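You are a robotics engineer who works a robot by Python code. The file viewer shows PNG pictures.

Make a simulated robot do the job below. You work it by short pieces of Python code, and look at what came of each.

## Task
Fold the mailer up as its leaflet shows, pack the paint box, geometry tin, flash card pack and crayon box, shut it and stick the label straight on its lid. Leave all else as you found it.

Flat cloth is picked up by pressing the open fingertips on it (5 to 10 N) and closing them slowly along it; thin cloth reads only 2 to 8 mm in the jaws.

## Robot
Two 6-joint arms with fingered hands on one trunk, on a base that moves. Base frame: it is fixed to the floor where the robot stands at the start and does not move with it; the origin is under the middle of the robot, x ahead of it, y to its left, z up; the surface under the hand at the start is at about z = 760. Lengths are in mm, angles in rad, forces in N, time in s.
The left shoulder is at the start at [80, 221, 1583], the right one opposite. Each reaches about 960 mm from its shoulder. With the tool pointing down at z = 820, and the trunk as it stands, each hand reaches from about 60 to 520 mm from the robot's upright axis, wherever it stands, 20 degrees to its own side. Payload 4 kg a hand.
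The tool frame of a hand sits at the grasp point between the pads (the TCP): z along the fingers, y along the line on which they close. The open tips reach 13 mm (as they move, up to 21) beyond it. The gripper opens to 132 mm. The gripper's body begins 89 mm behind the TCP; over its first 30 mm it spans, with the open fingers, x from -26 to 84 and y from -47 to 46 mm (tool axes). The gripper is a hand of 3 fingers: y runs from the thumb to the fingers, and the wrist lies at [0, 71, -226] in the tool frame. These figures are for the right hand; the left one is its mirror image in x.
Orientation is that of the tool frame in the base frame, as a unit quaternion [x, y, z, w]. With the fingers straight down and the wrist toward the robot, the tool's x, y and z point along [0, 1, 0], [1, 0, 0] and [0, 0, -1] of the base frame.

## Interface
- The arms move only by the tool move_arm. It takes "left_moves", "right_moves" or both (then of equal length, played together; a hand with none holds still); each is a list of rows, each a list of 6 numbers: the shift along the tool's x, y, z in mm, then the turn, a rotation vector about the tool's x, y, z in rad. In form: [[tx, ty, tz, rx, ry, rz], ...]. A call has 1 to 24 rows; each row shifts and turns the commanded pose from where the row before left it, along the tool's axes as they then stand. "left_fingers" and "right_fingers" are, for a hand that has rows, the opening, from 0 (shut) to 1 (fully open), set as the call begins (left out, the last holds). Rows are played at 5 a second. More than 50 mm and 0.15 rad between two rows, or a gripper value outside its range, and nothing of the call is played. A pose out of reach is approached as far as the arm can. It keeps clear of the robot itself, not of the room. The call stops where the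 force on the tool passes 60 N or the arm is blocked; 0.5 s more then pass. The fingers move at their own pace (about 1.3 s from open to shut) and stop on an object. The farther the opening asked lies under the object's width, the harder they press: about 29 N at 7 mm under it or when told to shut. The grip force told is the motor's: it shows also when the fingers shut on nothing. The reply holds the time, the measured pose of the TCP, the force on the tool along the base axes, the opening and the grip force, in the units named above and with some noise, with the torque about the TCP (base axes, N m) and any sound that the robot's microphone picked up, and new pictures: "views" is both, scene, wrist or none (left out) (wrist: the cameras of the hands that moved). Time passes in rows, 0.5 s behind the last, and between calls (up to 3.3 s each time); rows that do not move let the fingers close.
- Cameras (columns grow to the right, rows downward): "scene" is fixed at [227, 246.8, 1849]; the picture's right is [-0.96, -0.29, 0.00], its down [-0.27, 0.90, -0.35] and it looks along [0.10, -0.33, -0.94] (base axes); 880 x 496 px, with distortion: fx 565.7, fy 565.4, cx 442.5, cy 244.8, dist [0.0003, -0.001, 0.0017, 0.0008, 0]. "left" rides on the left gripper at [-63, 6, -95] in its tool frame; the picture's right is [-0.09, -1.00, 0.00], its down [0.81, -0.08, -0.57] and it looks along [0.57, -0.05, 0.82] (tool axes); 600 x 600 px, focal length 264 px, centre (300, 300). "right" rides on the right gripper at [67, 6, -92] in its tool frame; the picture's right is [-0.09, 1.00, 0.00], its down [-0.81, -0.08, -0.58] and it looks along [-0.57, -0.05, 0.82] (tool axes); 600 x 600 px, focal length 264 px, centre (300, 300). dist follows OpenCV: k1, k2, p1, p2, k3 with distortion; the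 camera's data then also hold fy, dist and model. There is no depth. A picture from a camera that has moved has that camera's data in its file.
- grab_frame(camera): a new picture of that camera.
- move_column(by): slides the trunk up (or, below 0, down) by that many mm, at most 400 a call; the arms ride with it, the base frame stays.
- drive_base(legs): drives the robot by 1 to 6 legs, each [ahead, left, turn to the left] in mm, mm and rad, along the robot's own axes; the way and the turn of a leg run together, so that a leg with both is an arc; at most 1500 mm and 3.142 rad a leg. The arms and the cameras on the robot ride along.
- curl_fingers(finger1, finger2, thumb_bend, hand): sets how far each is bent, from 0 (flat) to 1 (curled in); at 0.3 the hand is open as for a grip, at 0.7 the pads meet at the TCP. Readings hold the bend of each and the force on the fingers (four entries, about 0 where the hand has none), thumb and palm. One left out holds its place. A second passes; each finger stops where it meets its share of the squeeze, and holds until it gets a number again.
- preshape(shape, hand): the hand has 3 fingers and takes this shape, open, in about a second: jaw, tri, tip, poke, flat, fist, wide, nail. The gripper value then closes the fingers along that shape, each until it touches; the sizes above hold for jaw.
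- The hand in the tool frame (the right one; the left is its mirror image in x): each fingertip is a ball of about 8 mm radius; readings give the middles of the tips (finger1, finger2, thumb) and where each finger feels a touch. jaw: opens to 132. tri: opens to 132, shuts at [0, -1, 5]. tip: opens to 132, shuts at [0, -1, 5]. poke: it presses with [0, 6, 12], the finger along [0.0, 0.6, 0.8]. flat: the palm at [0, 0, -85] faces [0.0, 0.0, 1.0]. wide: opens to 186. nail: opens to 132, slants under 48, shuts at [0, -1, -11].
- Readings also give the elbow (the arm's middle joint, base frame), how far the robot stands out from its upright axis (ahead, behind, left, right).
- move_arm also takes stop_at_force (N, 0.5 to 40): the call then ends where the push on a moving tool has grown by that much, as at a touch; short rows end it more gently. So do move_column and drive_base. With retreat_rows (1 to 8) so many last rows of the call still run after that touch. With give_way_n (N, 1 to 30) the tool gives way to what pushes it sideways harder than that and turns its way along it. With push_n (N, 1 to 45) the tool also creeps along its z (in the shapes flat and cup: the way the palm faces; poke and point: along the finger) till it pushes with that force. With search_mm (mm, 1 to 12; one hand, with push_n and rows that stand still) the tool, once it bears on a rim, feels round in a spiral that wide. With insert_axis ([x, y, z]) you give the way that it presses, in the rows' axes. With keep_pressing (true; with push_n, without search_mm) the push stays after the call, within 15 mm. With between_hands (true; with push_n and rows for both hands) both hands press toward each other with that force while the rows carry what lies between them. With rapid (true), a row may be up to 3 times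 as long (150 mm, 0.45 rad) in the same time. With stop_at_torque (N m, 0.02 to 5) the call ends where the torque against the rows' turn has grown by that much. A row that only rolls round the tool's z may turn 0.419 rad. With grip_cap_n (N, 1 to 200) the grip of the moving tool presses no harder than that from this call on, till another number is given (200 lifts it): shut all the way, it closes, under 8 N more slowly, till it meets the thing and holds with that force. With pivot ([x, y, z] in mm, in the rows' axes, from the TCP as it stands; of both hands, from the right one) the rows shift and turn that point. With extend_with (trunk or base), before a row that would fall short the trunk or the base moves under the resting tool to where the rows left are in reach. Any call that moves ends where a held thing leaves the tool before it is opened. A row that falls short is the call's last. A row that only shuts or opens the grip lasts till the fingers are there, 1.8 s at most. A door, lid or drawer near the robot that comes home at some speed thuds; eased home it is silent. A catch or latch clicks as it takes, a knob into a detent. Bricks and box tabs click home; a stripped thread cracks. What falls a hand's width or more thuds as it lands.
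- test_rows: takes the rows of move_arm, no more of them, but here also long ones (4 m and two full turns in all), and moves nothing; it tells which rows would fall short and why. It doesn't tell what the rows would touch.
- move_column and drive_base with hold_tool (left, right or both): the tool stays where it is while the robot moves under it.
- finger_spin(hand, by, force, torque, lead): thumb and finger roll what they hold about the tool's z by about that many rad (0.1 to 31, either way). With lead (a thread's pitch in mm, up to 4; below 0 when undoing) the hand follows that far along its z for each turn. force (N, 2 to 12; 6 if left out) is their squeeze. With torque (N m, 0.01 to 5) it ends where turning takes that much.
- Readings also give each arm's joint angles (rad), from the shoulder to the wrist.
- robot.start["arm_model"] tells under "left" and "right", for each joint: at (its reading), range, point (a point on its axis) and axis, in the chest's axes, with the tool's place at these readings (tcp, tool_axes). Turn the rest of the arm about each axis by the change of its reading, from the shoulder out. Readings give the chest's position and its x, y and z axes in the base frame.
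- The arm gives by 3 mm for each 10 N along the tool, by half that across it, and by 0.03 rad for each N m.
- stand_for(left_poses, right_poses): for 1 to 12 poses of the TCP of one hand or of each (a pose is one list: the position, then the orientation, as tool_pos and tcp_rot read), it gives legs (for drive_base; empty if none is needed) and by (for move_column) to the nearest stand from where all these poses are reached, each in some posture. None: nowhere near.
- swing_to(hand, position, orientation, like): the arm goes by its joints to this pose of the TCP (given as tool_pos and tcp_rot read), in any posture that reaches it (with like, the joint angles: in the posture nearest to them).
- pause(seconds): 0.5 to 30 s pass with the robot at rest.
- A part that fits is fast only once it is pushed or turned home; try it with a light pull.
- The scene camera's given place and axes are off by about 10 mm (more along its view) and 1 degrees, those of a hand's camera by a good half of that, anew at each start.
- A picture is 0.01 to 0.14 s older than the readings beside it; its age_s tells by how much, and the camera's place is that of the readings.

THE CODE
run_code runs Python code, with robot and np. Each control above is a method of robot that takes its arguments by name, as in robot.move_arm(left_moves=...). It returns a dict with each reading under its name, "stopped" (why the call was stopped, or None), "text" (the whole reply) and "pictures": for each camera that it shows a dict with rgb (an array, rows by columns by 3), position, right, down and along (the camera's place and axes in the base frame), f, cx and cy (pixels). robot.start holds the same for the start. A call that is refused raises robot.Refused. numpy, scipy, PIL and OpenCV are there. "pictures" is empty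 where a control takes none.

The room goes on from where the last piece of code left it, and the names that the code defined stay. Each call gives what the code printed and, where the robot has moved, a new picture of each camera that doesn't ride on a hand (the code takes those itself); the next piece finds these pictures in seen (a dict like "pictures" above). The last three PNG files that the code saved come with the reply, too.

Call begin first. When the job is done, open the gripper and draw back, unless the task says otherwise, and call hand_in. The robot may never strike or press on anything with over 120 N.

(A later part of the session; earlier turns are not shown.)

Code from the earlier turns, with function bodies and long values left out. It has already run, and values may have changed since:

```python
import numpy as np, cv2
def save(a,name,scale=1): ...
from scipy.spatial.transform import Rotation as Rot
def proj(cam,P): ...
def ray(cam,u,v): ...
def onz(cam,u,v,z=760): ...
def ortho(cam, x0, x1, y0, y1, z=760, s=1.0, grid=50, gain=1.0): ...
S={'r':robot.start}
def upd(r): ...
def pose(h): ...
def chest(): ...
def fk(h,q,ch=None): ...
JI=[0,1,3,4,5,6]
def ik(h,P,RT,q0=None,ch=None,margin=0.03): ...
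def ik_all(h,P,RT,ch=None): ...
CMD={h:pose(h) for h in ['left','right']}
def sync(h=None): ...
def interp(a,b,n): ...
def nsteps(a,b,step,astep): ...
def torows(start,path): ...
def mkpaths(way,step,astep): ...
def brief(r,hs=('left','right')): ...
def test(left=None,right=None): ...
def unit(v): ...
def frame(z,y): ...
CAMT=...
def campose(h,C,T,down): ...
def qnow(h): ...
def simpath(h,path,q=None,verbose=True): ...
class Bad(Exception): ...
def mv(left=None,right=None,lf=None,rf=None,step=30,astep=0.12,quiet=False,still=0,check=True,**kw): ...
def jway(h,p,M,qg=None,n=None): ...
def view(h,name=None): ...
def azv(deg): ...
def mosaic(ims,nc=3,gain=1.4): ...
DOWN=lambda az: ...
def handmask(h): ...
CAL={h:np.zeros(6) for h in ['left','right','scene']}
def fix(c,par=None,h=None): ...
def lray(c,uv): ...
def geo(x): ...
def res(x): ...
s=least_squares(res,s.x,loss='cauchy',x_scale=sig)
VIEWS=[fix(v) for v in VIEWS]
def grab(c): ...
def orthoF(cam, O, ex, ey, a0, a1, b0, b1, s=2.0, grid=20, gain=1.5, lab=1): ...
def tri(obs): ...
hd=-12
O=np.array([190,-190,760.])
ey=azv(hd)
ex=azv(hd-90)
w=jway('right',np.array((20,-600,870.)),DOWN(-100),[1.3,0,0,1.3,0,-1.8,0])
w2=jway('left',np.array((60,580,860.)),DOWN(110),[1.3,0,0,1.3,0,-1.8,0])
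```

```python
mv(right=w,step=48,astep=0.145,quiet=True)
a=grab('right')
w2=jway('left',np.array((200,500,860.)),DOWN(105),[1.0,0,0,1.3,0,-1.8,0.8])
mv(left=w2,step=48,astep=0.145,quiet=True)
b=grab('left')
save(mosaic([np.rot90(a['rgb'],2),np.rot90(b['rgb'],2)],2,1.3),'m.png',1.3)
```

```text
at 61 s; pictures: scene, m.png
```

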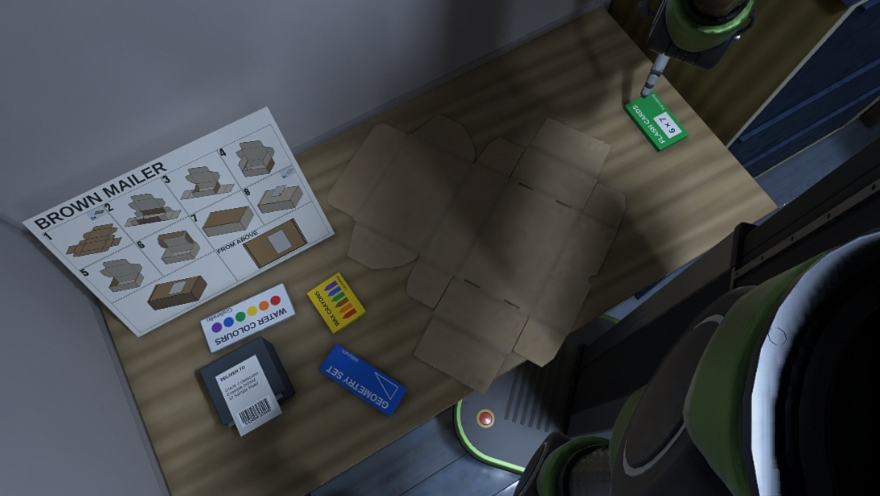

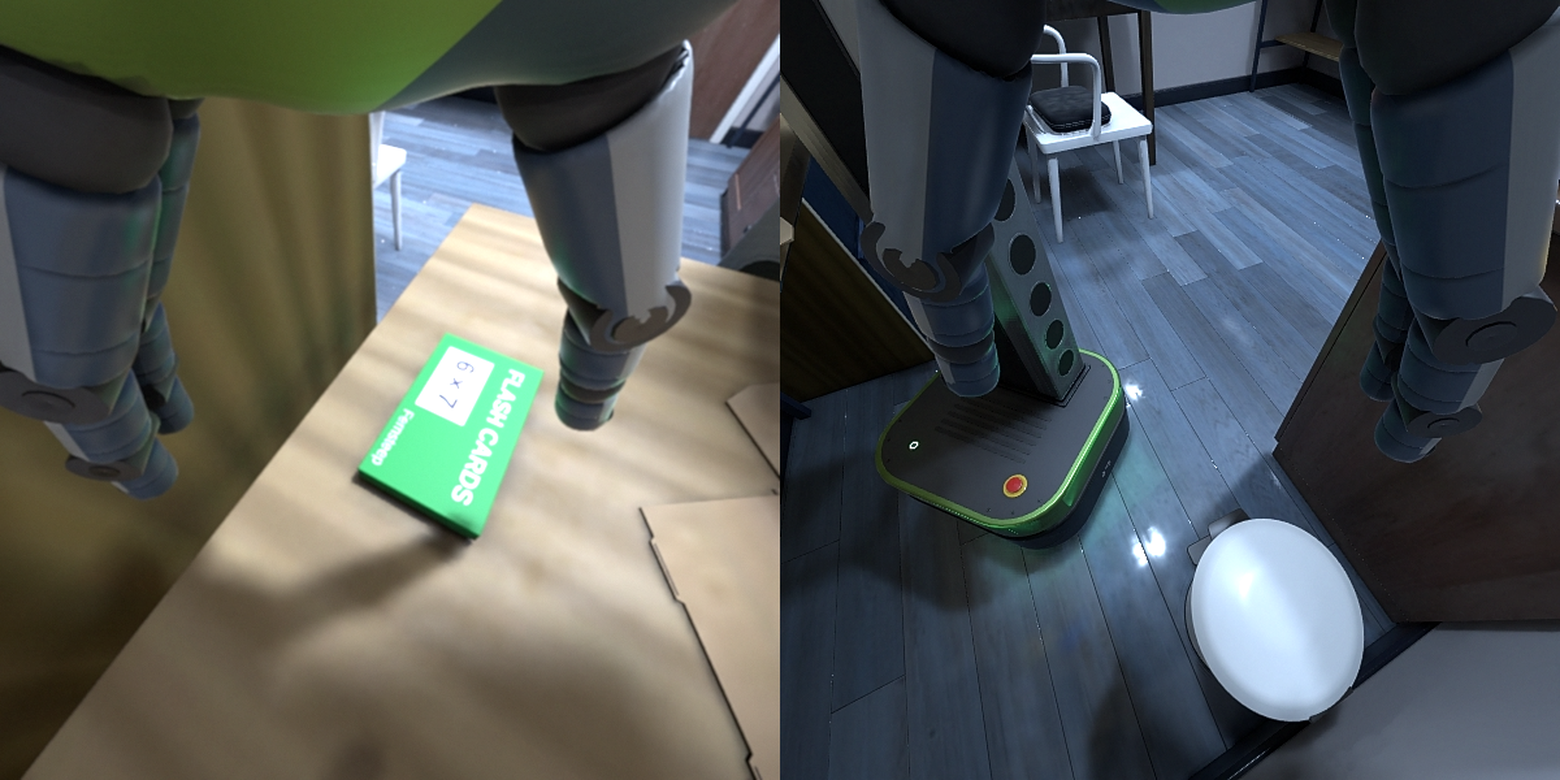

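```python
def unrot(u,v,s=1.0,off=0): return (599-(u-off)/s,599-v/s)
scn=fix(seen['scene'],h='scene')
def line2(c1,uv1,c2,uv2):
    d1=ray(c1,*uv1)[:2];d2=ray(c2,*uv2)[:2]
    t=np.linalg.solve(np.stack([d1,-d2],1),(c2['position']-c1['position'])[:2]); return c1['position'][:2]+t[0]*d1
E=line2(scn,(790,78),a,unrot(374,250,1.3)); print('cabinet edge',E)
TN=azv(-42.3); TL=azv(47.7)
def tf(P): P=np.asarray(P)[:2]; return np.array([P@TN[:2],P@TL[:2]]).round()
print('cab',tf(E))
for nm,uv in [('front right',(777,207)),('back right',(606,10)),('front',(400,440)),('front2',(610,310)),('back',(300,152)),('left',(165,485)),('left2',(105,320))]: print(nm,onz(scn,*uv,758).round(),tf(onz(scn,*uv,758)))
for nm,uv in [('leg',(808,412)),('desk corner',(1275,450)),('desk',(1400,620)),('chair',(1060,242)),('pedal',(1190,560)),('cabfloor',(930,365)),('cabfloor2',(800,400))]: 
    P=onz(b,*unrot(*uv,1.3,780),0); print(nm,P.round(),tf(P))
print('hand',tf(pose('right')[0]),[tf(x) for x in fk('right',qnow('right'))[2]])
print(S['r']['stands out'])
```

```text
cabinet edge [-201.55092322 -551.55473565]
cab [ 222. -544.]
front right [-299. -403.  758.] [  50. -500.]
back right [ 136. -814.  758.] [ 648. -511.]
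front [311. 253. 758.] [ 60. 396.]
front2 [ -8. -90. 758.] [ 55. -72.]
back [ 700. -248.  758.] [685. 288.]
left [686. 440. 758.] [211. 787.]
left2 [930. 204. 758.] [551. 777.]
leg [ 145. -809.    0.] [ 652. -501.]
desk corner [-244.  658.    0.] [-624.  323.]
desk [  78. 1005.    0.] [-619.  795.]
chair [-971. -512.    0.] [ -373. -1032.]
pedal [127. 514.   0.] [-252.  465.]
cabfloor [-151. -566.    0.] [ 269. -521.]
cabfloor2 [ 120. -879.    0.] [ 680. -569.]
hand [ 417. -431.] [array([ 206., -112.]), array([ 206., -112.]), array([ 223., -138.]), array([ 282., -229.]), array([ 332., -307.]), array([ 452., -494.]), array([ 428., -456.])]
[290.0, 290.0, 629.0, 730.0]
at 61 s; pictures: none, as the robot has not moved
```

```python
brief(S['r'])
def clear(h,q,ch=None):
    P,M,pts=fk(h,q,ch)
    items=[(pts[3],70),((pts[3]+pts[5])/2,55),(pts[5],62),(pts[6],50),(P+M@np.array([0,0,-110]),55),(P+M@CAMT[h][0],25),(P+M@np.array([0,70,0]),15),(P+M@np.array([0,-70,0]),15)]
    best=(1e9,'')
    for k,(X,r) in enumerate(items):
        n,l=X[:2]@TN[:2],X[:2]@TL[:2]
        cs=[(680-n,'backwall'),(775-l,'leftwall'),(np.hypot(max(0,210-n),max(0,l+525)),'cabinet')]
        if k<6 and n>0: cs.append((X[2]-758,'table'))
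        if 290<l<790 and X[2]<1100: cs.append(((480+(X[2]-758)*0.3)-n,'leaflet'))
        for d,nm in cs:
            if d-r<best[0]: best=(d-r,nm+str(k))
    return best
print(clear('right',qnow('right')),clear('left',qnow('left')))
wr=jway('right',np.array((200,-380,930.)),DOWN(-100),[0.6,0,0,1.3,0.6,-1.6,1.0])
qs=simpath('right',wr); print([round(clear('right',q)[0]) for q in qs] if qs else None)
wl=jway('left',np.array((380,300,930.)),DOWN(90),[0.3,0,0,1.3,0.6,-1.6,1.5])
qs=simpath('left',wl); print([round(clear('left',q)[0]) for q in qs] if qs else None)
print(np.round([x[0] for x in wr]),np.round([x[0] for x in wl]))
```

```text
l pos [200.5 501.  863.4] err [0.5 1.  3.4] aerr 0.007 F [-0.3, 0.8, -0.3] open 132.4 ff [0.0, 0.0, 0.0, 0.0, 0.1, 0.1] q [ 1.29  0.    1.32  0.36 -1.92  0.56]
r pos [  18.6 -599.8  868.3] err [-1.4  0.2 -1.7] aerr 0.009 F [0.0, -0.2, -0.4] open 131.9 ff [0.0, 0.1, 0.0, 0.1, 0.1, 0.1] q [ 1.74  0.28  0.99  0.01 -1.96  0.  ]
  stopped: None ["left joints allow a turn about the tool's z of: [0.524, -2.269]"]
(np.float64(-30.96660144890791), 'cabinet2') (np.float64(172.0943554061729), 'leftwall2')
sols []
Traceback (most recent call last):
  File "code23", line 16, in <module>
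    wr=jway('right',np.array((200,-380,930.)),DOWN(-100),[0.6,0,0,1.3,0.6,-1.6,1.0])
  File "code7", line 45, in jway
    if not sols: raise Bad('no ik')
                 ^^^^^^^^^^^^^^^^^^
Bad: no ik
at 61 s; pictures: none, as the robot has not moved
```

```python
qs=simpath('right',w,ik('right',*w[0],[1.35,-0.13,0,1.61,-0.84,-1.79,-1.8])[0]); print('old path',[round(clear('right',q)[0]) for q in qs])
p0=CMD['right'][0]
mv(right=[p0+TL*120+np.array([0,0,-15])],step=30)
def plan(h,p,M,qg=None):
    w=jway(h,np.array(p,float),M,qg); qs=simpath(h,w)
    if qs is None: raise Bad('sim')
    cl=min(clear(h,q) for q in qs); print(h,'clear',round(cl[0]),cl[1],'zmin',round(min(x[0][2] for x in w)),'q',qs[-1][JI].round(2))
    return w
wr=plan('right',(300,-300,930),DOWN(-110),[0.3,0,0,1.3,0.6,-1.6,1.5])
wl=plan('left',(380,300,930),DOWN(100),[0.3,0,0,1.3,0.6,-1.6,1.5])
```

```text
old path [124, 120, 116, 112, 108, 103, 92, 81, 70, 59, 48, 37, 26, 16, 5, -6, -17, -27]
r pos [  98.2 -511.3  854.2] err [-2.6 -0.1 -0.8] aerr 0.007 F [-0.4, -0.1, 0.1] open 131.9 ff [0.1, 0.0, 0.0, 0.1, 0.0, 0.0] q [ 1.56  0.01  1.29  0.13 -1.98  0.19]
  stopped: None ["right joints allow a turn about the tool's z of: [2.793, -3.316]"]
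right clear 124 cabinet2 zmin 858 q [ 0.63 -0.35  1.85  0.67 -1.7   1.3 ]
left clear 150 leftwall2 zmin 867 q [ 0.48 -0.14  1.67  0.67 -1.73  1.31]
at 63 s; pictures: scene
```

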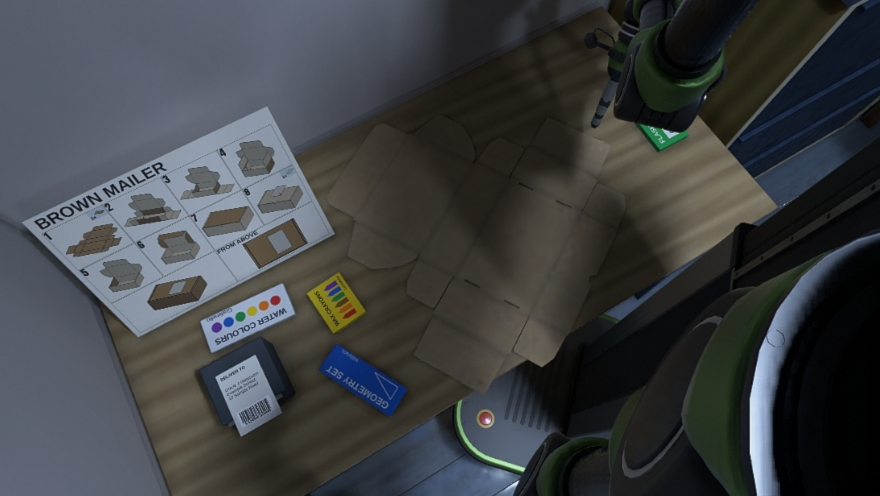

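```python
mv(right=wr,step=48,astep=0.145,quiet=True)
mv(left=wl,step=48,astep=0.145,quiet=True)
r=upd(robot.drive_base(legs=[[-185,-75,0],[0,0,-0.216]])); sync(); brief(r); print(r['robot x, y, heading'],r['chest position'],r['stands out'])
```

```text
l pos [245.  139.6 934.7] err [0. 0. 0.] aerr 0.000 F [-0.4, -1.3, 0.6] open 132.4 ff [0.1, 0.0, 0.1, 0.1, 0.0, 0.1] q [ 0.48 -0.15  1.7   0.67 -1.75  1.31]
r pos [  37.1 -433.8  931.9] err [0. 0. 0.] aerr 0.000 F [0.4, -0.2, 0.7] open 131.9 ff [0.0, 0.0, 0.0, 0.0, 0.0, 0.0] q [ 0.66 -0.36  1.86  0.67 -1.71  1.29]
[-188.8, -75.7, -0.217] [-189.4, -71.9, 1584.1] [467.0, 290.0, 436.0, 436.0]
at 71 s; pictures: scene
```

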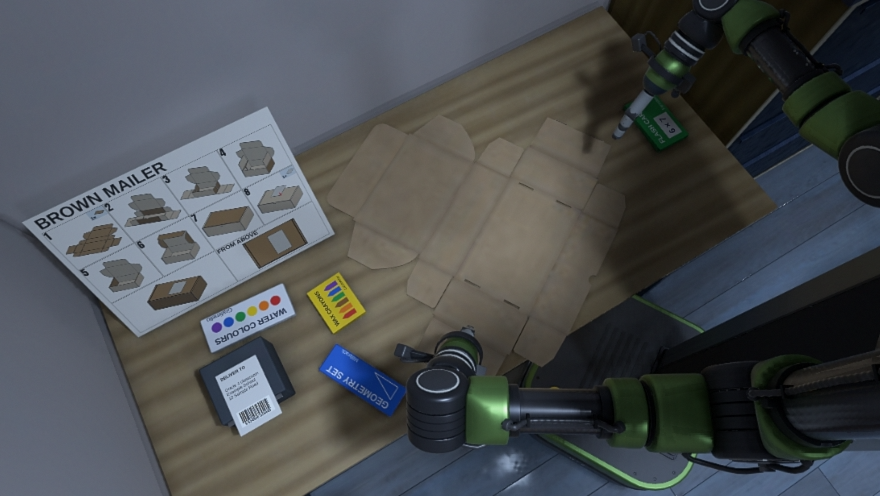

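```python
ims=[]
def fingers(h,val,n=7,**kw):
    r=upd(robot.move_arm(**{h+'_moves':[[0]*6]*n,h+'_fingers':val},**kw)); return r
def rep(h,nm):
    r=S['r']; print(nm,r[h+'_opening'],r[h+'_bend'],r[h+'_fingertips']); ims.append(np.rot90(grab(h)['rgb'],2))
upd(robot.preshape(shape='nail',hand='left')); rep('left','nail')
fingers('left',0.34); rep('left','nail45')
fingers('left',0.15); rep('left','nail20')
upd(robot.preshape(shape='poke',hand='left')); rep('left','poke')
upd(robot.preshape(shape='flat',hand='left')); rep('left','flat')
upd(robot.preshape(shape='jaw',hand='left')); fingers('left',0.05); rep('left','jaw shut')
save(mosaic(ims,3,1.5),'m.png')
```

```text
nail 132.4 [0.3, 0.3, 0.3] [[-11.6, 74.0, 4.5], [12.1, 74.0, 4.5], [-0.4, -75.0, 3.6]]
nail45 43.9 [0.6, 0.6, 0.48] [[-11.5, 30.3, -10.8], [12.3, 29.8, -10.8], [0.4, -31.0, -12.5]]
nail20 19.6 [0.7, 0.7, 0.48] [[-12.0, 17.1, -11.4], [11.6, 17.6, -11.2], [0.0, -19.7, -12.1]]
poke 0.0 [0.75, 0.75, 0.71] [[-12.3, 14.4, -21.3], [11.2, 13.8, -21.5], [-0.2, 25.9, -11.5]]
flat 126.0 [0.64, 0.64, 0.0] [[-10.8, 11.2, 13.8], [12.3, 11.1, 14.2], [0.0, 20.2, 2.8]]
jaw shut 6.8 [0.68, 0.68, 0.68] [[-11.8, 10.9, 5.1], [12.3, 11.9, 4.8], [-0.7, -11.6, 3.8]]
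at 85 s; pictures: scene, m.png
```

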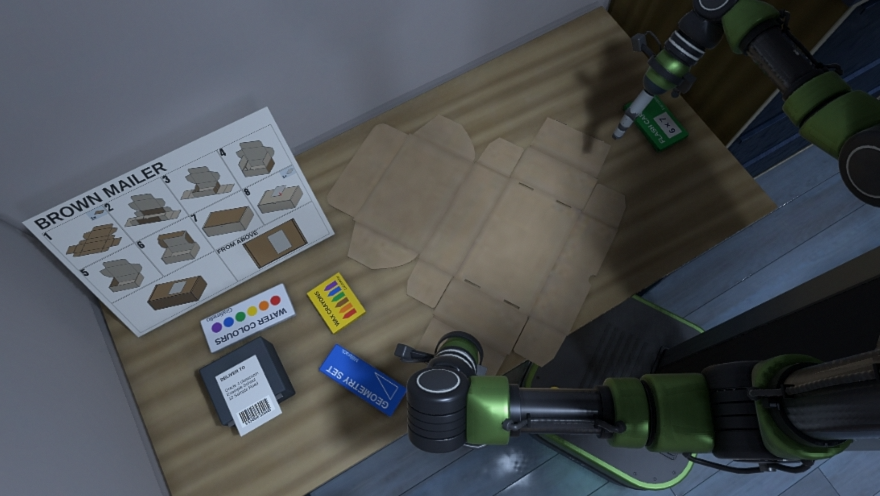

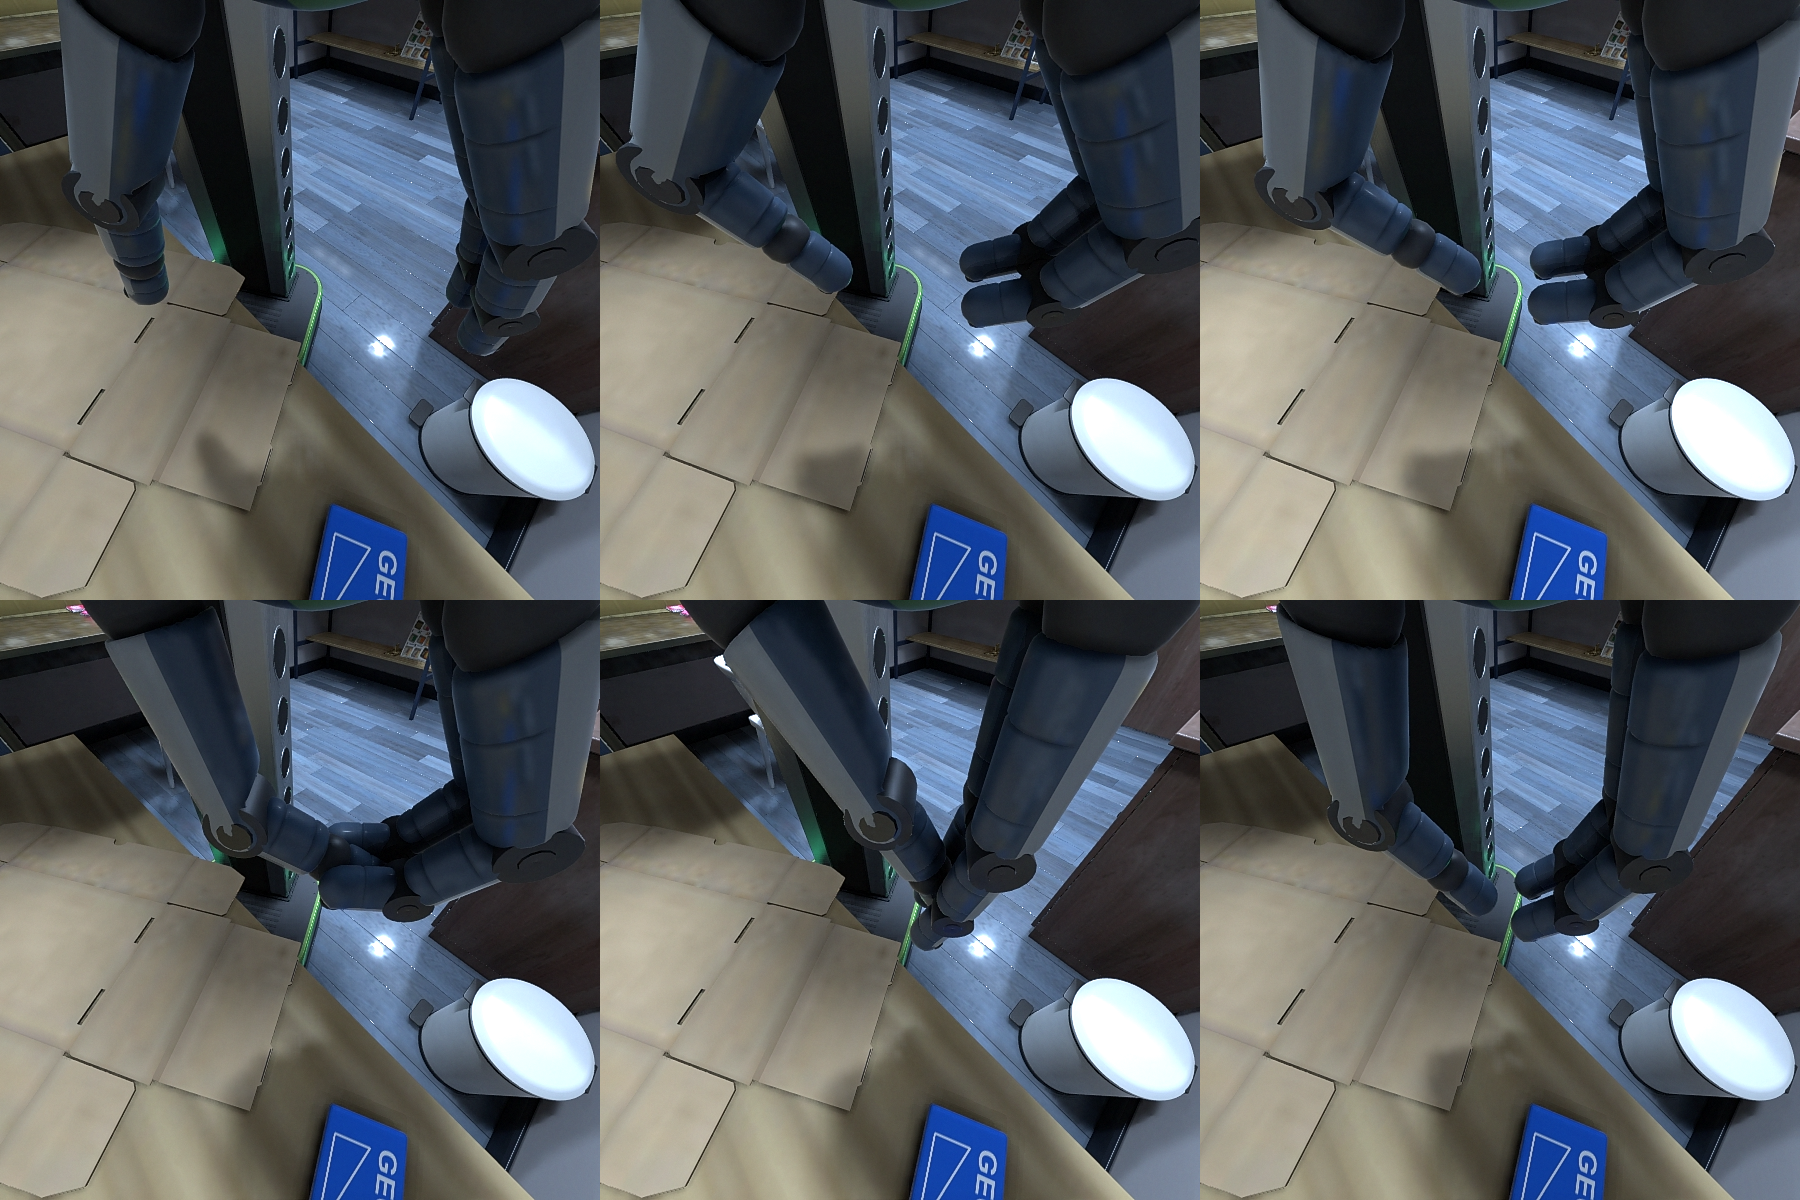

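```python
BOX={'O':np.array([195.2,-175.2,758.]),'hd':-12.4}
def BR(): return np.stack([azv(BOX['hd']-90),azv(BOX['hd']),np.array([0,0,1.])],1)
def B(u,v,w): return BOX['O']+BR()@np.array([u,v,w],float)
def toB(P): return (np.asarray(P)-BOX['O'])@BR()
def FB(z,y): return frame(BR()@np.array(z,float),BR()@np.array(y,float))
ANG=dict(F=0,Bk=0,FL=0,FR=0,BL=0,BRr=0,SL=0,SR=0,PL=0,PR=0,IL=0,IR=0,Lid=0,T=0,DL=0,DR=0)
# panel: parent, hinge point, outward dir (flat coords), outline (flat coords)
PAN={'base':(None,None,None,[(-128,-82),(128,-82),(128,82),(-128,82)]),
 'F':('base',(0,-82),(0,-1),[(-125.5,-82),(125.5,-82),(125.5,-164),(-125.5,-164)]),
 'Bk':('base',(0,82),(0,1),[(-125.5,82),(125.5,82),(125.5,166),(-125.5,166)]),
 'Lid':('Bk',(0,166),(0,1),[(-117,166),(117,166),(117,324),(-117,324)]),
 'T':('Lid',(0,324),(0,1),[(-112,324),(112,324),(112,382),(106,396),(92,402),(-92,402),(-106,396),(-112,382)])}
for sg,k in ((-1,'L'),(1,'R')):
    m=lambda pts:[(sg*a,b) for a,b in pts]
    PAN['F'+k]=('F',(sg*125.5,0),(sg,0),m([(125.5,-84),(204,-84),(204,-146),(178,-159),(125.5,-163)]))
    PAN['BL' if k=='L' else 'BRr']=('Bk',(sg*125.5,0),(sg,0),m([(125.5,84),(204,84),(204,146),(178,159),(125.5,163)]))
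    PAN['S'+k]=('base',(sg*128,0),(sg,0),m([(128,-82),(211,-82),(211,82),(128,82)]))
    PAN['P'+k]=('S'+k,(sg*211,0),(sg,0),m([(211,-80),(217,-80),(217,80),(211,80)]))
    PAN['I'+k]=('P'+k,(sg*217,0),(sg,0),m([(217,-79),(299,-77),(299,77),(217,79)]))
    PAN['D'+k]=('Lid',(sg*117,0),(sg,0),m([(117,168),(130,169),(155,187),(176,213),(191,237),(191,292),(117,319)]))
TH=2.0
def panT(name,ang=None):
    ang=ANG if ang is None else ang
    par,hp,od,_=PAN[name]
    if par is None: return np.eye(3),np.zeros(3)
    Rp,tp=panT(par,ang)
    ax=np.cross([od[0],od[1],0],[0,0,1]); Rl=Rot.from_rotvec(ax*np.radians(ang[name])).as_matrix(); hp=np.array([hp[0],hp[1],TH/2])
    return Rp@Rl, tp+Rp@(hp-Rl@hp)
def panP(name,a,b,c=TH/2,ang=None):
    R_,t=panT(name,ang); return B(*(R_@np.array([a,b,c],float)+t))
def overlay(cam,scale=2,gain=1.5,ang=None,names=None,rot=None,crop=None,col=(0,255,0),grid=0):
    im=cv2.resize(np.clip(cam['rgb']*float(gain),0,255).astype(np.uint8),None,fx=scale,fy=scale,interpolation=cv2.INTER_CUBIC)
    ov=im.copy()
    for n in (names if names is not None else PAN):
        pts=PAN[n][3]; P=np.array([panP(n,*p,ang=ang) for p in pts+[pts[0]]])
        for p0,p1 in zip(P[:-1],P[1:]):
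            seg=p0+np.linspace(0,1,12)[:,None]*(p1-p0)
            ok=((seg-cam['position'])@cam['along'])>15
            uv=(proj(cam,seg[ok])+0.5)*scale-0.5
            if len(uv)>1: cv2.polylines(ov,[np.round(uv*8).astype(np.int32)],False,col,1,cv2.LINE_AA,3)
    im=cv2.addWeighted(ov,0.6,im,0.4,0)
    if rot is None: rot=cam['h']!='scene'
    if rot: im=np.rot90(im,2).copy()
    if crop: im=im[int(crop[1]*scale):int(crop[3]*scale),int(crop[0]*scale):int(crop[2]*scale)]
    return im
upd(robot.preshape(shape='jaw',hand='left'))
a=grab('left');b=grab('right')
save(np.hstack([overlay(a,1.5),overlay(b,1.5,1.0)]),'m.png')
save(overlay(fix(seen['scene'],h='scene'),3.5,1.6,crop=(310,100,650,410)),'s.png')
```

```text
at 86 s; pictures: scene, m.png, s.png
```

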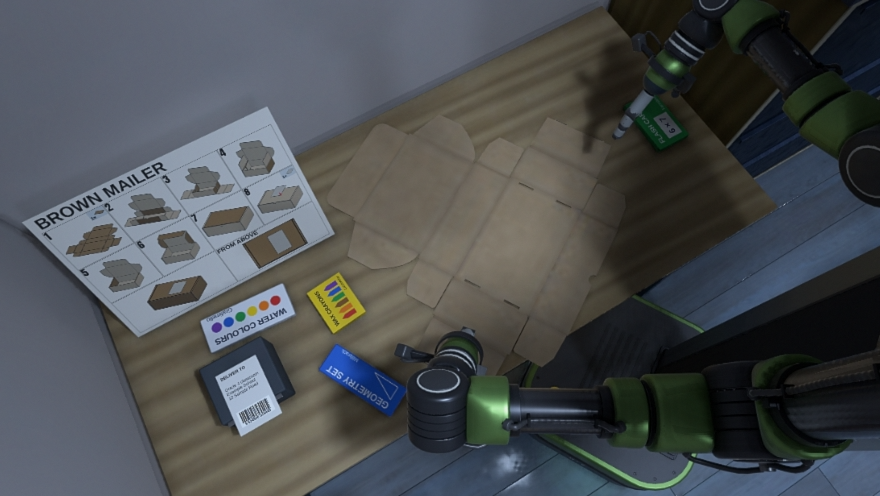

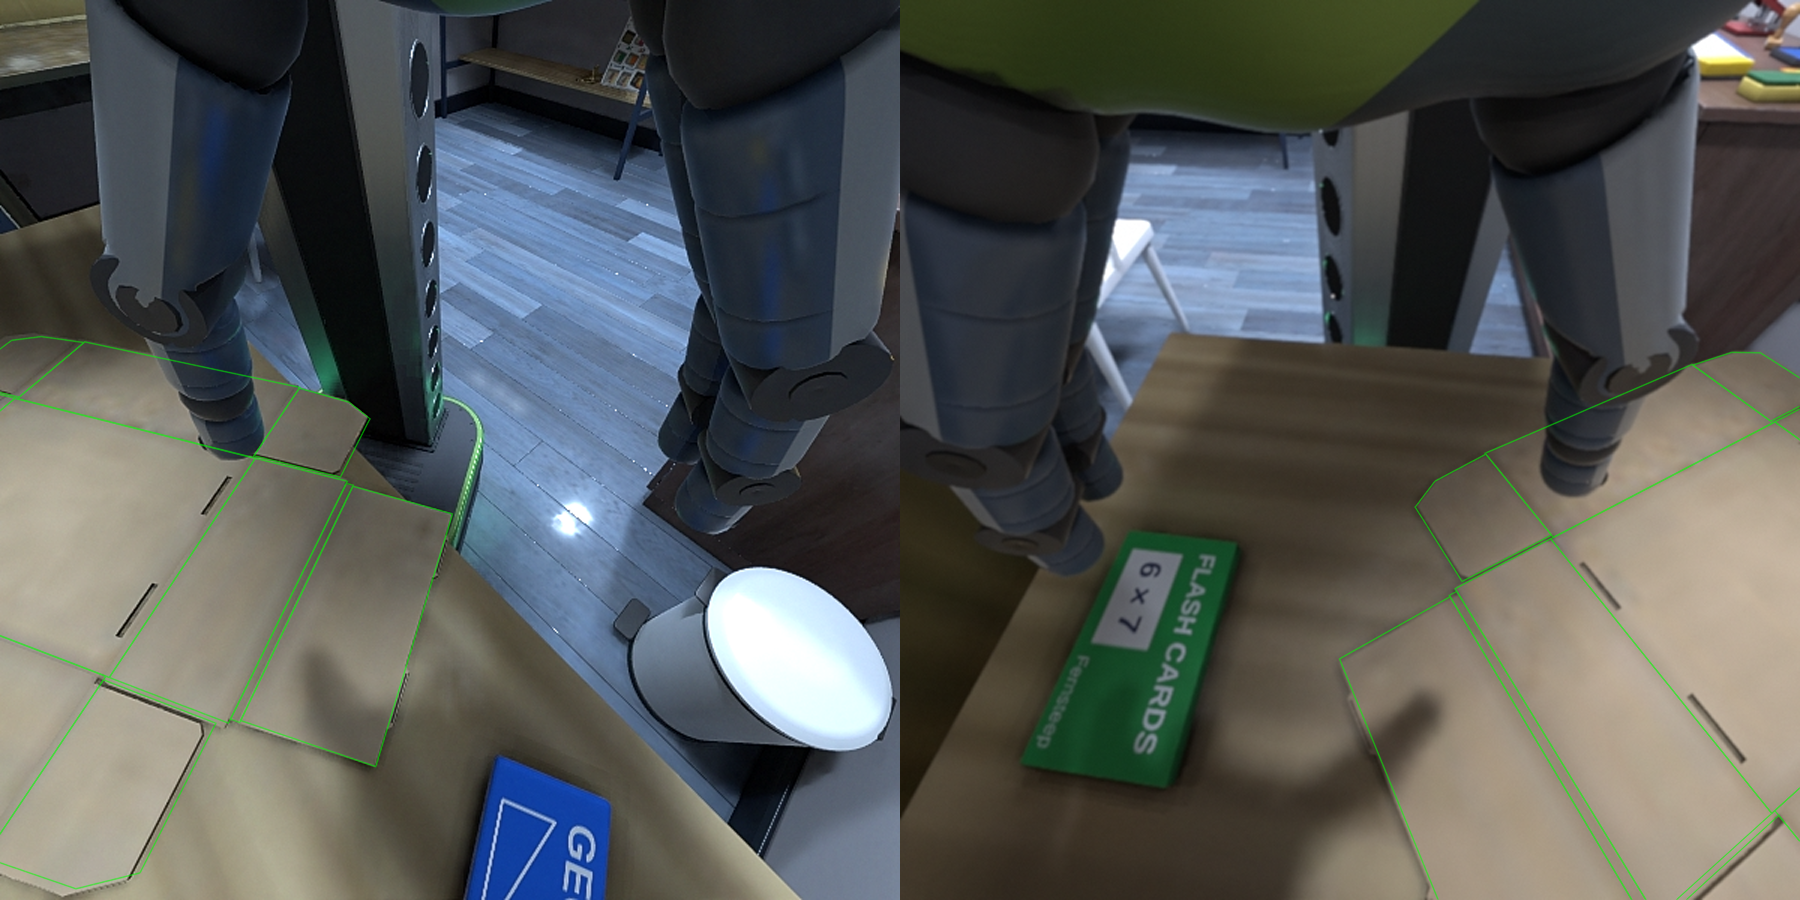

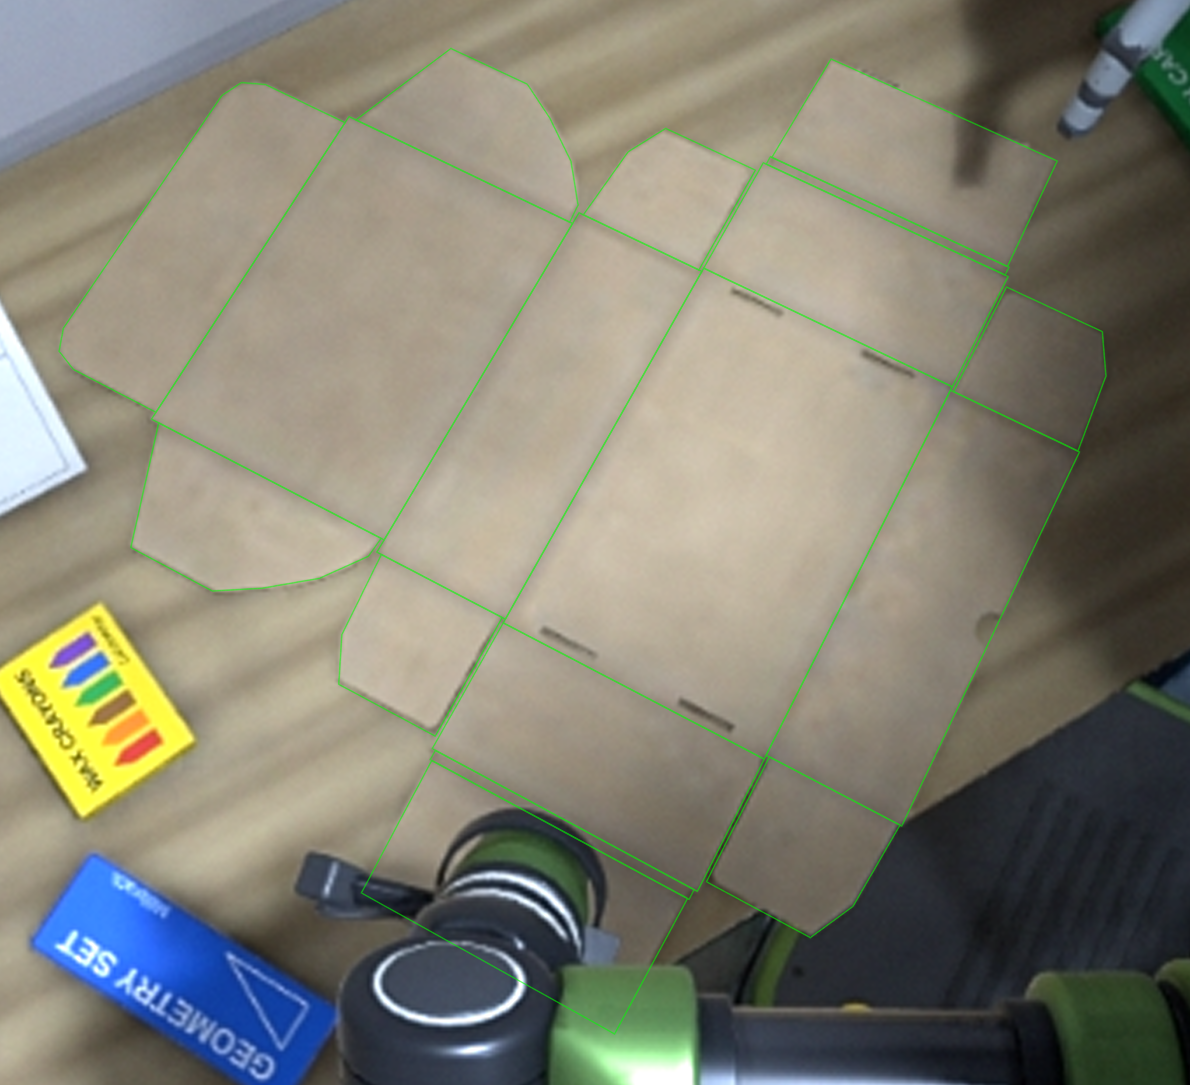

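```python
def chz(dz):
    cp,cR=chest(); return (cp+np.array([0,0,dz]),cR)
def ev(h,p,M,dzs=(0,-120),all=True):
    for dz in dzs:
        sols=ik_all(h,p,M,chz(dz))
        print(h,toB(p).round(),dz,[(q[JI].round(2).tolist(),round(clear(h,q,chz(dz))[0])) for q in sols])
def tiltF(t,dirn,thumb_low=True):
    # tool z leans t deg from straight down toward dirn (box uv); thumb on the trailing (low) side
    d=np.array([dirn[0],dirn[1],0.]); d=unit(d); t=np.radians(t)
    z=d*np.sin(t)+np.array([0,0,-1.])*np.cos(t); y=d*np.cos(t)+np.array([0,0,1.])*np.sin(t)
    return FB(z,y if thumb_low else -y)
ev('left',B(-50,35,14),tiltF(10,(1,0),False))
ev('left',B(-50,35,14),tiltF(10,(1,0),True))
for t in (20,35):
    ev('right',B(80,-175,15),tiltF(t,(0,1)))
    ev('right',B(80,-60,80),tiltF(t,(0,1)))
```

```text
left [-50.  35.  14.] 0 [([-0.22, 0.22, 0.67, -2.06, 1.01, -2.02], 67), ([-0.22, 0.22, 0.67, 1.08, -1.01, 1.12], 67)]
left [-50.  35.  14.] -120 [([-0.22, -0.01, 1.37, -2.24, 1.28, -1.59], 67), ([-0.22, -0.01, 1.37, 0.9, -1.28, 1.55], 67)]
left [-50.  35.  14.] 0 [([-0.55, 0.36, 0.55, -0.47, -1.24, -0.8], 67), ([-0.55, 0.36, 0.55, 2.67, 1.24, 2.35], 67)]
left [-50.  35.  14.] -120 [([-0.55, 0.12, 1.3, -0.44, -1.7, -1.02], 67), ([-0.55, 0.12, 1.3, 2.7, 1.7, 2.12], 67)]
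right [  80. -175.   15.] 0 [([-0.75, -0.34, 1.38, 0.25, -1.3, 0.65], 63)]
right [  80. -175.   15.] -120 [([-0.75, -0.49, 1.86, 0.24, -1.63, 0.74], 63)]
right [ 80. -60.  80.] 0 [([-0.47, -0.2, 1.49, 0.15, -1.6, 0.45], 128)]
right [ 80. -60.  80.] -120 [([-0.47, -0.27, 1.9, 0.17, -1.94, 0.5], 128)]
right [  80. -175.   15.] 0 [([-1.04, -0.41, 1.38, 0.09, -1.01, 0.99], 50)]
right [  80. -175.   15.] -120 [([-1.04, -0.58, 1.87, 0.08, -1.34, 1.02], 50)]
right [ 80. -60.  80.] 0 [([-0.59, -0.32, 1.55, 0.05, -1.3, 0.57], 115)]
right [ 80. -60.  80.] -120 [([-0.59, -0.41, 1.98, 0.05, -1.64, 0.59], 115)]
at 86 s; pictures: none, as the robot has not moved
```

```python
r=upd(robot.move_column(by=-50)); sync()
ML=tiltF(0,(1,0),False)
mv(left=[(B(-60,35,90),ML)],lf=0.03,step=40)
r=mv(left=[B(-60,35,25)],step=20)
r=mv(left=[B(-60,35,5)],step=2,stop_at_force=3)
print(toB(pose('left')[0]),S['r']['left_fingertips'])
def tips(h):
    p,M=pose(h); return np.array([toB(p+M@np.array(t)) for t in S['r'][h+'_fingertips']]).round(1)
print(tips('left'))
```

```text
l pos [ 242.3 -123.   847.3] err [ 0.   1.1 -0.7] aerr 0.006 F [0.1, -0.2, -0.1] open 88.4 ff [0.1, 0.1, 0.0, 0.0, 0.0, 0.1] q [-0.29 -0.01  1.44  0.7  -1.27  1.7 ]
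  stopped: None ["left joints allow a turn about the tool's z of: [1.571, -1.047]"]
l pos [ 242.5 -123.3  783.3] err [0.2 0.8 0.3] aerr 0.000 F [-0.2, -0.5, 0.6] open 31.6 ff [0.1, 0.0, 0.1, 0.1, 0.0, 0.0] q [-0.29  0.06  1.17  0.75 -1.12  1.56]
  stopped: None ["left joints allow a turn about the tool's z of: [5.061, -1.047]"]
l pos [ 242.6 -123.6  777.1] err [ 0.3  0.5 14.1] aerr 0.000 F [-0.4, -0.3, 0.2] open 3.9 ff [0.1, 0.0, 0.1, 0.1, 0.0, 0.0] q [-0.29  0.06  1.14  0.76 -1.1   1.54]
  stopped: stopped in row 5 (left hand): the force on the tool changed by as much as was asked; the commanded pose now lies on the row's line, as far along as the tool got ["left joints allow a turn about the tool's z of: [5.061, -1.047]", "stopped in row 5 (left hand): the force on the tool changed by as much as was asked; the commanded pose now lies on the row's line, as far along as the tool got"]
[-60.57474407  35.21392311  19.1       ] [[-12.6, 9.4, 5.1], [12.1, 10.1, 6.0], [0.5, -11.4, 3.4]]
[[-70.   47.8  14. ]
 [-70.7  23.1  13.1]
 [-49.2  34.7  15.7]]
at 94 s; pictures: scene
```

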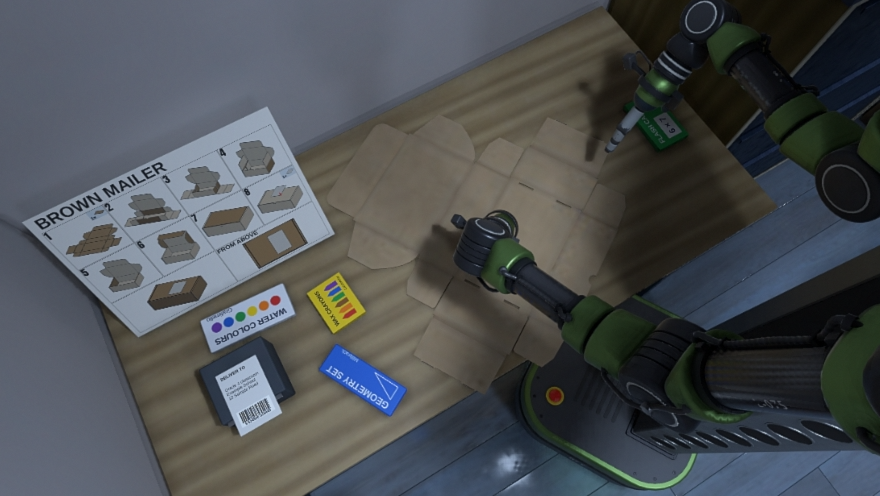

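```python
def brief(r,hs=('left','right')):
    for h in hs:
        p,R_=pose(h); 
        print(h[0],'B',toB(p).round(1),'err',((p-CMD[h][0])@BR()).round(1),'F',(np.array(S['r'][h+'_ft_force'])@BR()).round(1),'open',S['r'][h+'_opening'],'ff',S['r'][h+'_finger forces'],'q',np.round(S['r'][h+'_joint angles'],2)[JI])
    extra=[l for l in r['text'].split('\n') if not any(l.startswith(k) for k in ('left_','right_','time_s','trunk travel','robot x','stands out','chest','left joints allow','right joints allow'))]
    if extra: print('  >>',extra)
for w_ in [18,17,16,15,14,13]:
    r=mv(left=[B(-60,35,w_)],step=2,still=2); print(tips('left')[:,2])
    if S['r']['left_ft_force'][2]>8: break
```

```text
l B [-58.7  35.6  21. ] err [1.3 0.6 3. ] F [-1.1 -1.   4. ] open 4.1 ff [0.0, 3.3, 0.0, 0.0, 0.2, 0.0] q [-0.3   0.07  1.13  0.76 -1.1   1.54]
[15.9 15.  17.6]
l B [-58.2  35.   20.6] err [1.8 0.  3.6] F [-0.9  0.2  5.3] open 3.0 ff [0.1, 1.0, 0.0, 0.0, 3.9, 0.1] q [-0.3   0.07  1.13  0.76 -1.1   1.54]
[15.5 14.6 17.2]
l B [-58.2  35.   20.3] err [1.8 0.  4.3] F [-1.8 -0.6  8.2] open 4.0 ff [0.3, 4.6, 0.0, 0.0, 3.4, 0.1] q [-0.3   0.07  1.13  0.76 -1.1   1.54]
[15.2 15.2 16.9]
at 96 s; pictures: scene
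```

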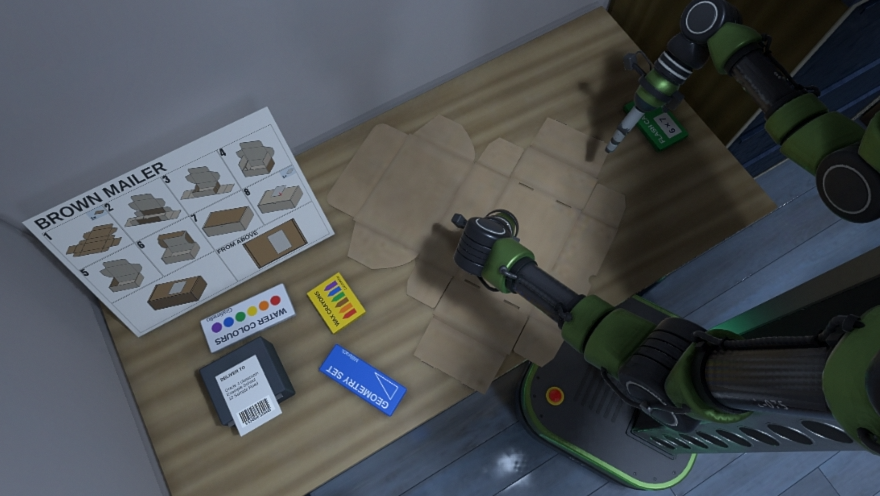

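```python
BOX['O'][2]=759
r=mv(left=[CMD['left'][0]+np.array([0,0,-2])],step=2,still=2)
r=upd(robot.curl_fingers(finger1=0.3,finger2=0.3,thumb_bend=0.68,hand='right'))
r=upd(robot.pause(seconds=1.5))
print(S['r']['right_fingertips'],S['r']['right_bend'])
def tipT(h,i): return np.array(S['r'][h+'_fingertips'][i],float)
def at(h,i,P,M): return (np.array(P,float)-M@(tipT(h,i) if isinstance(i,int) else np.array(i,float)),M)
MR=tiltF(22,(0,1))
wr=plan('right',*at('right',2,B(80,-185,90),MR))
print([toB(x[0]).round() for x in wr])
mv(right=wr,step=48,astep=0.145)
mv(right=[at('right',2,B(80,-185,25),MR)],step=25)
print(tips('right'))
save(overlay(grab('right'),2,1.2),'r.png')
```

```text
l B [-58.4  35.6  18.3] err [1.6 0.6 5.3] F [-1.  -3.8 13.2] open 4.8 ff [2.9, 3.3, 0.1, 0.1, 7.1, 0.1] q [-0.29  0.07  1.12  0.77 -1.1   1.53]
[[12.1, 73.9, 4.9], [-11.9, 74.7, 5.3], [-0.1, -13.9, 4.2]] [0.3, 0.3, 0.68]
right clear 99 cabinet0 zmin 858 q [-0.78 -0.52  1.91  0.22 -1.63  0.76]
[array([268., -99., 120.]), array([250., -98., 117.]), array([232., -99., 114.]), array([ 215., -101.,  112.]), array([ 198., -104.,  109.]), array([ 182., -108.,  107.]), array([ 167., -113.,  106.]), array([ 152., -119.,  104.]), array([ 138., -126.,  103.]), array([ 125., -134.,  102.]), array([ 112., -143.,  101.]), array([ 101., -153.,  100.]), array([  90., -163.,   99.]), array([  80., -174.,   99.])]
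r B [  82.1 -173.7   97.3] err [ 2.2 -0.  -1.8] F [ 0.4  0.1 -0.8] open 72.1 ff [0.0, 0.0, 0.0, 0.1, 0.0, 0.0] q [-0.78 -0.52  1.91  0.22 -1.62  0.77]
r B [  80.4 -171.5   34.2] err [0.5 2.2 0.1] F [-0.3  0.9 -1. ] open 72.1 ff [0.0, 0.0, 0.0, 0.0, 0.1, 0.0] q [-0.78 -0.46  1.68  0.22 -1.45  0.73]
[[  68.3 -101.2   57.4]
 [  92.3 -100.3   57.3]
 [  80.5 -182.8   25.1]]
at 105 s; pictures: scene, r.png
```

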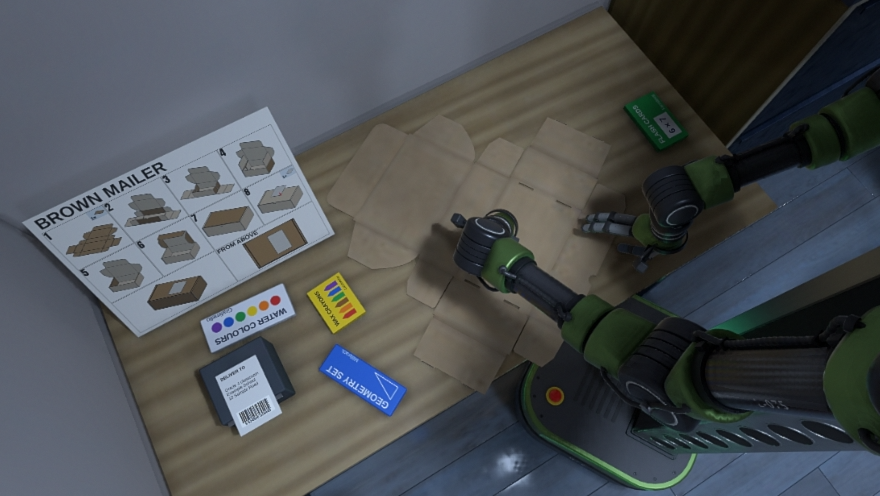

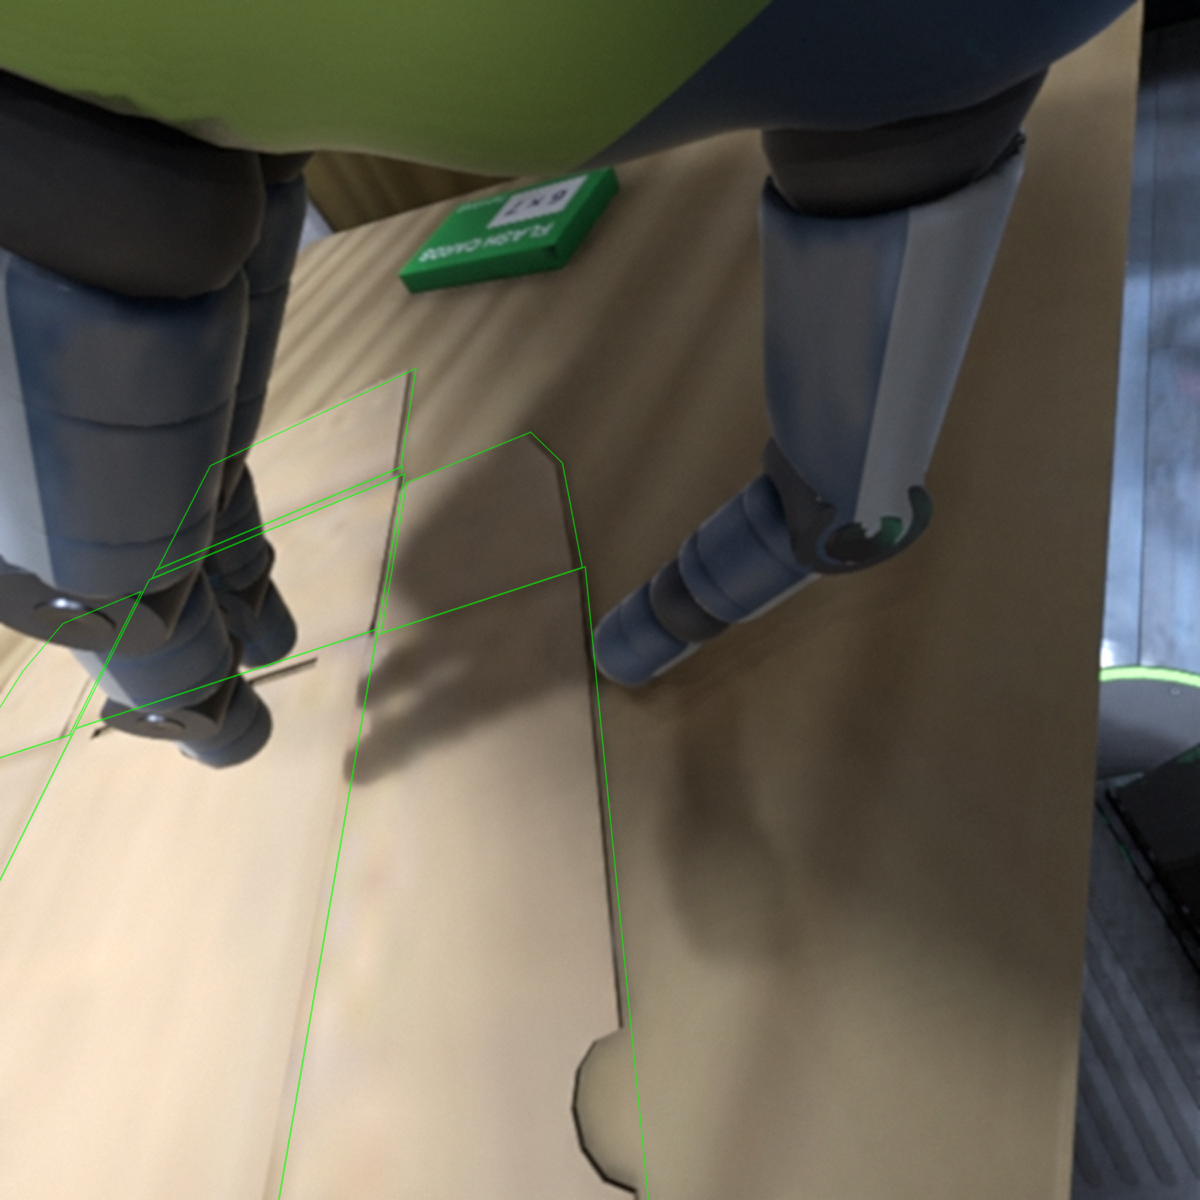

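```python
def rel(h,du,dv,dw): return CMD[h][0]+BR()@np.array([du,dv,dw],float)
def FBx(h): return np.array(S['r'][h+'_ft_force'])@BR()
mv(right=[rel('right',0,0,-10)],step=5,still=2)
for i in range(10):
    mv(right=[rel('right',0,0,-1.2)],step=5,still=2,quiet=True); print(tips('right')[2],FBx('right').round(1),S['r']['right_finger forces'])
    if FBx('right')[2]>2: break
```

```text
r B [  79.8 -172.6   22.4] err [-0.1  1.1 -1.7] F [ 0.1 -0.5  0.2] open 72.1 ff [0.1, 0.0, 0.0, 0.1, 0.0, 0.0] q [-0.78 -0.44  1.64  0.22 -1.42  0.72]
[  82.5 -184.4   13.1] [-0.4 -0.2  0.3] [0.0, 0.1, 0.0, 0.0, 0.0, 0.1]
[  82.2 -184.4   11.9] [-0.3 -0.4 -0.2] [0.0, 0.1, 0.0, 0.0, 0.1, 0.0]
[  80.1 -183.8   10.8] [-0.1  0.2 -0.1] [0.1, 0.0, 0.0, 0.0, 0.1, 0.1]
[  80.1 -181.1   11. ] [0.  0.4 3.2] [0.1, 0.0, 0.0, 0.0, 3.2, 0.1]
at 110 s; pictures: scene
```

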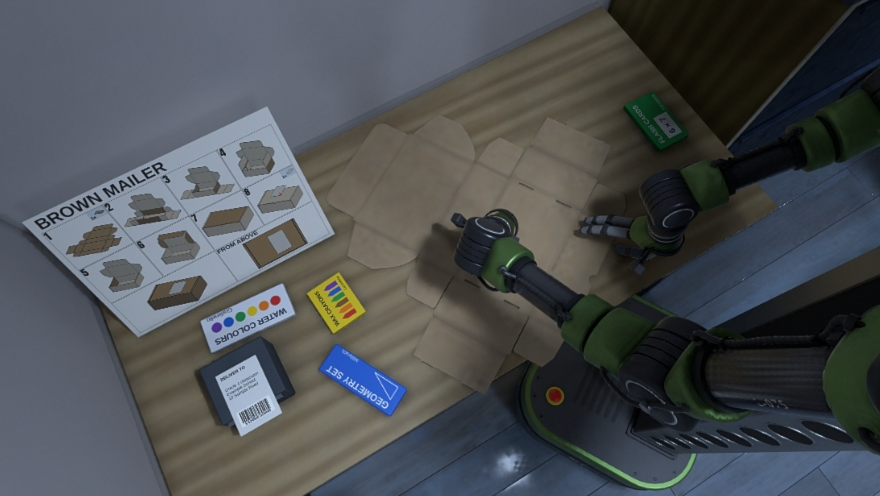

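```python
for i in range(8):
    mv(right=[rel('right',0,3,0)],step=1.5,still=2,quiet=True); print(tips('right')[2],FBx('right').round(1),S['r']['right_finger forces'][4],FBx('left').round(1))
    if abs(FBx('right')[1])>8: break
save(overlay(grab('right'),2,1.2),'r.png')
```

```text
[  81.4 -179.1   10.6] [-0.5  0.2  0.3] 0.7 [ 0.5 -0.7 12. ]
[  80.2 -177.7   10.6] [-0.1  0.1  2.2] 1.5 [-0.8 -0.3 11.6]
[  81.  -175.1    9.8] [-0.3 -1.   3.4] 3.0 [ 0.3 -0.  11.2]
[  79.2 -172.7   10.7] [-0.7 -1.2  2.1] 3.6 [-0.2 -0.4 11.6]
[  81.3 -169.    10.7] [-0.8 -1.5  3.2] 3.6 [-0.6 -0.  12.5]
[  81.5 -166.9   10.3] [ 1.2 -3.2  4.2] 5.2 [-0.4  1.2 12.2]
[  81.2 -168.    11.1] [ 1.1 -5.5  8.4] 9.8 [-0.2  0.1 10.7]
[  81.  -166.2   11.5] [ 0.3 -8.1 10.4] 13.0 [0.7 1.7 9.8]
at 120 s; pictures: scene, r.png
```

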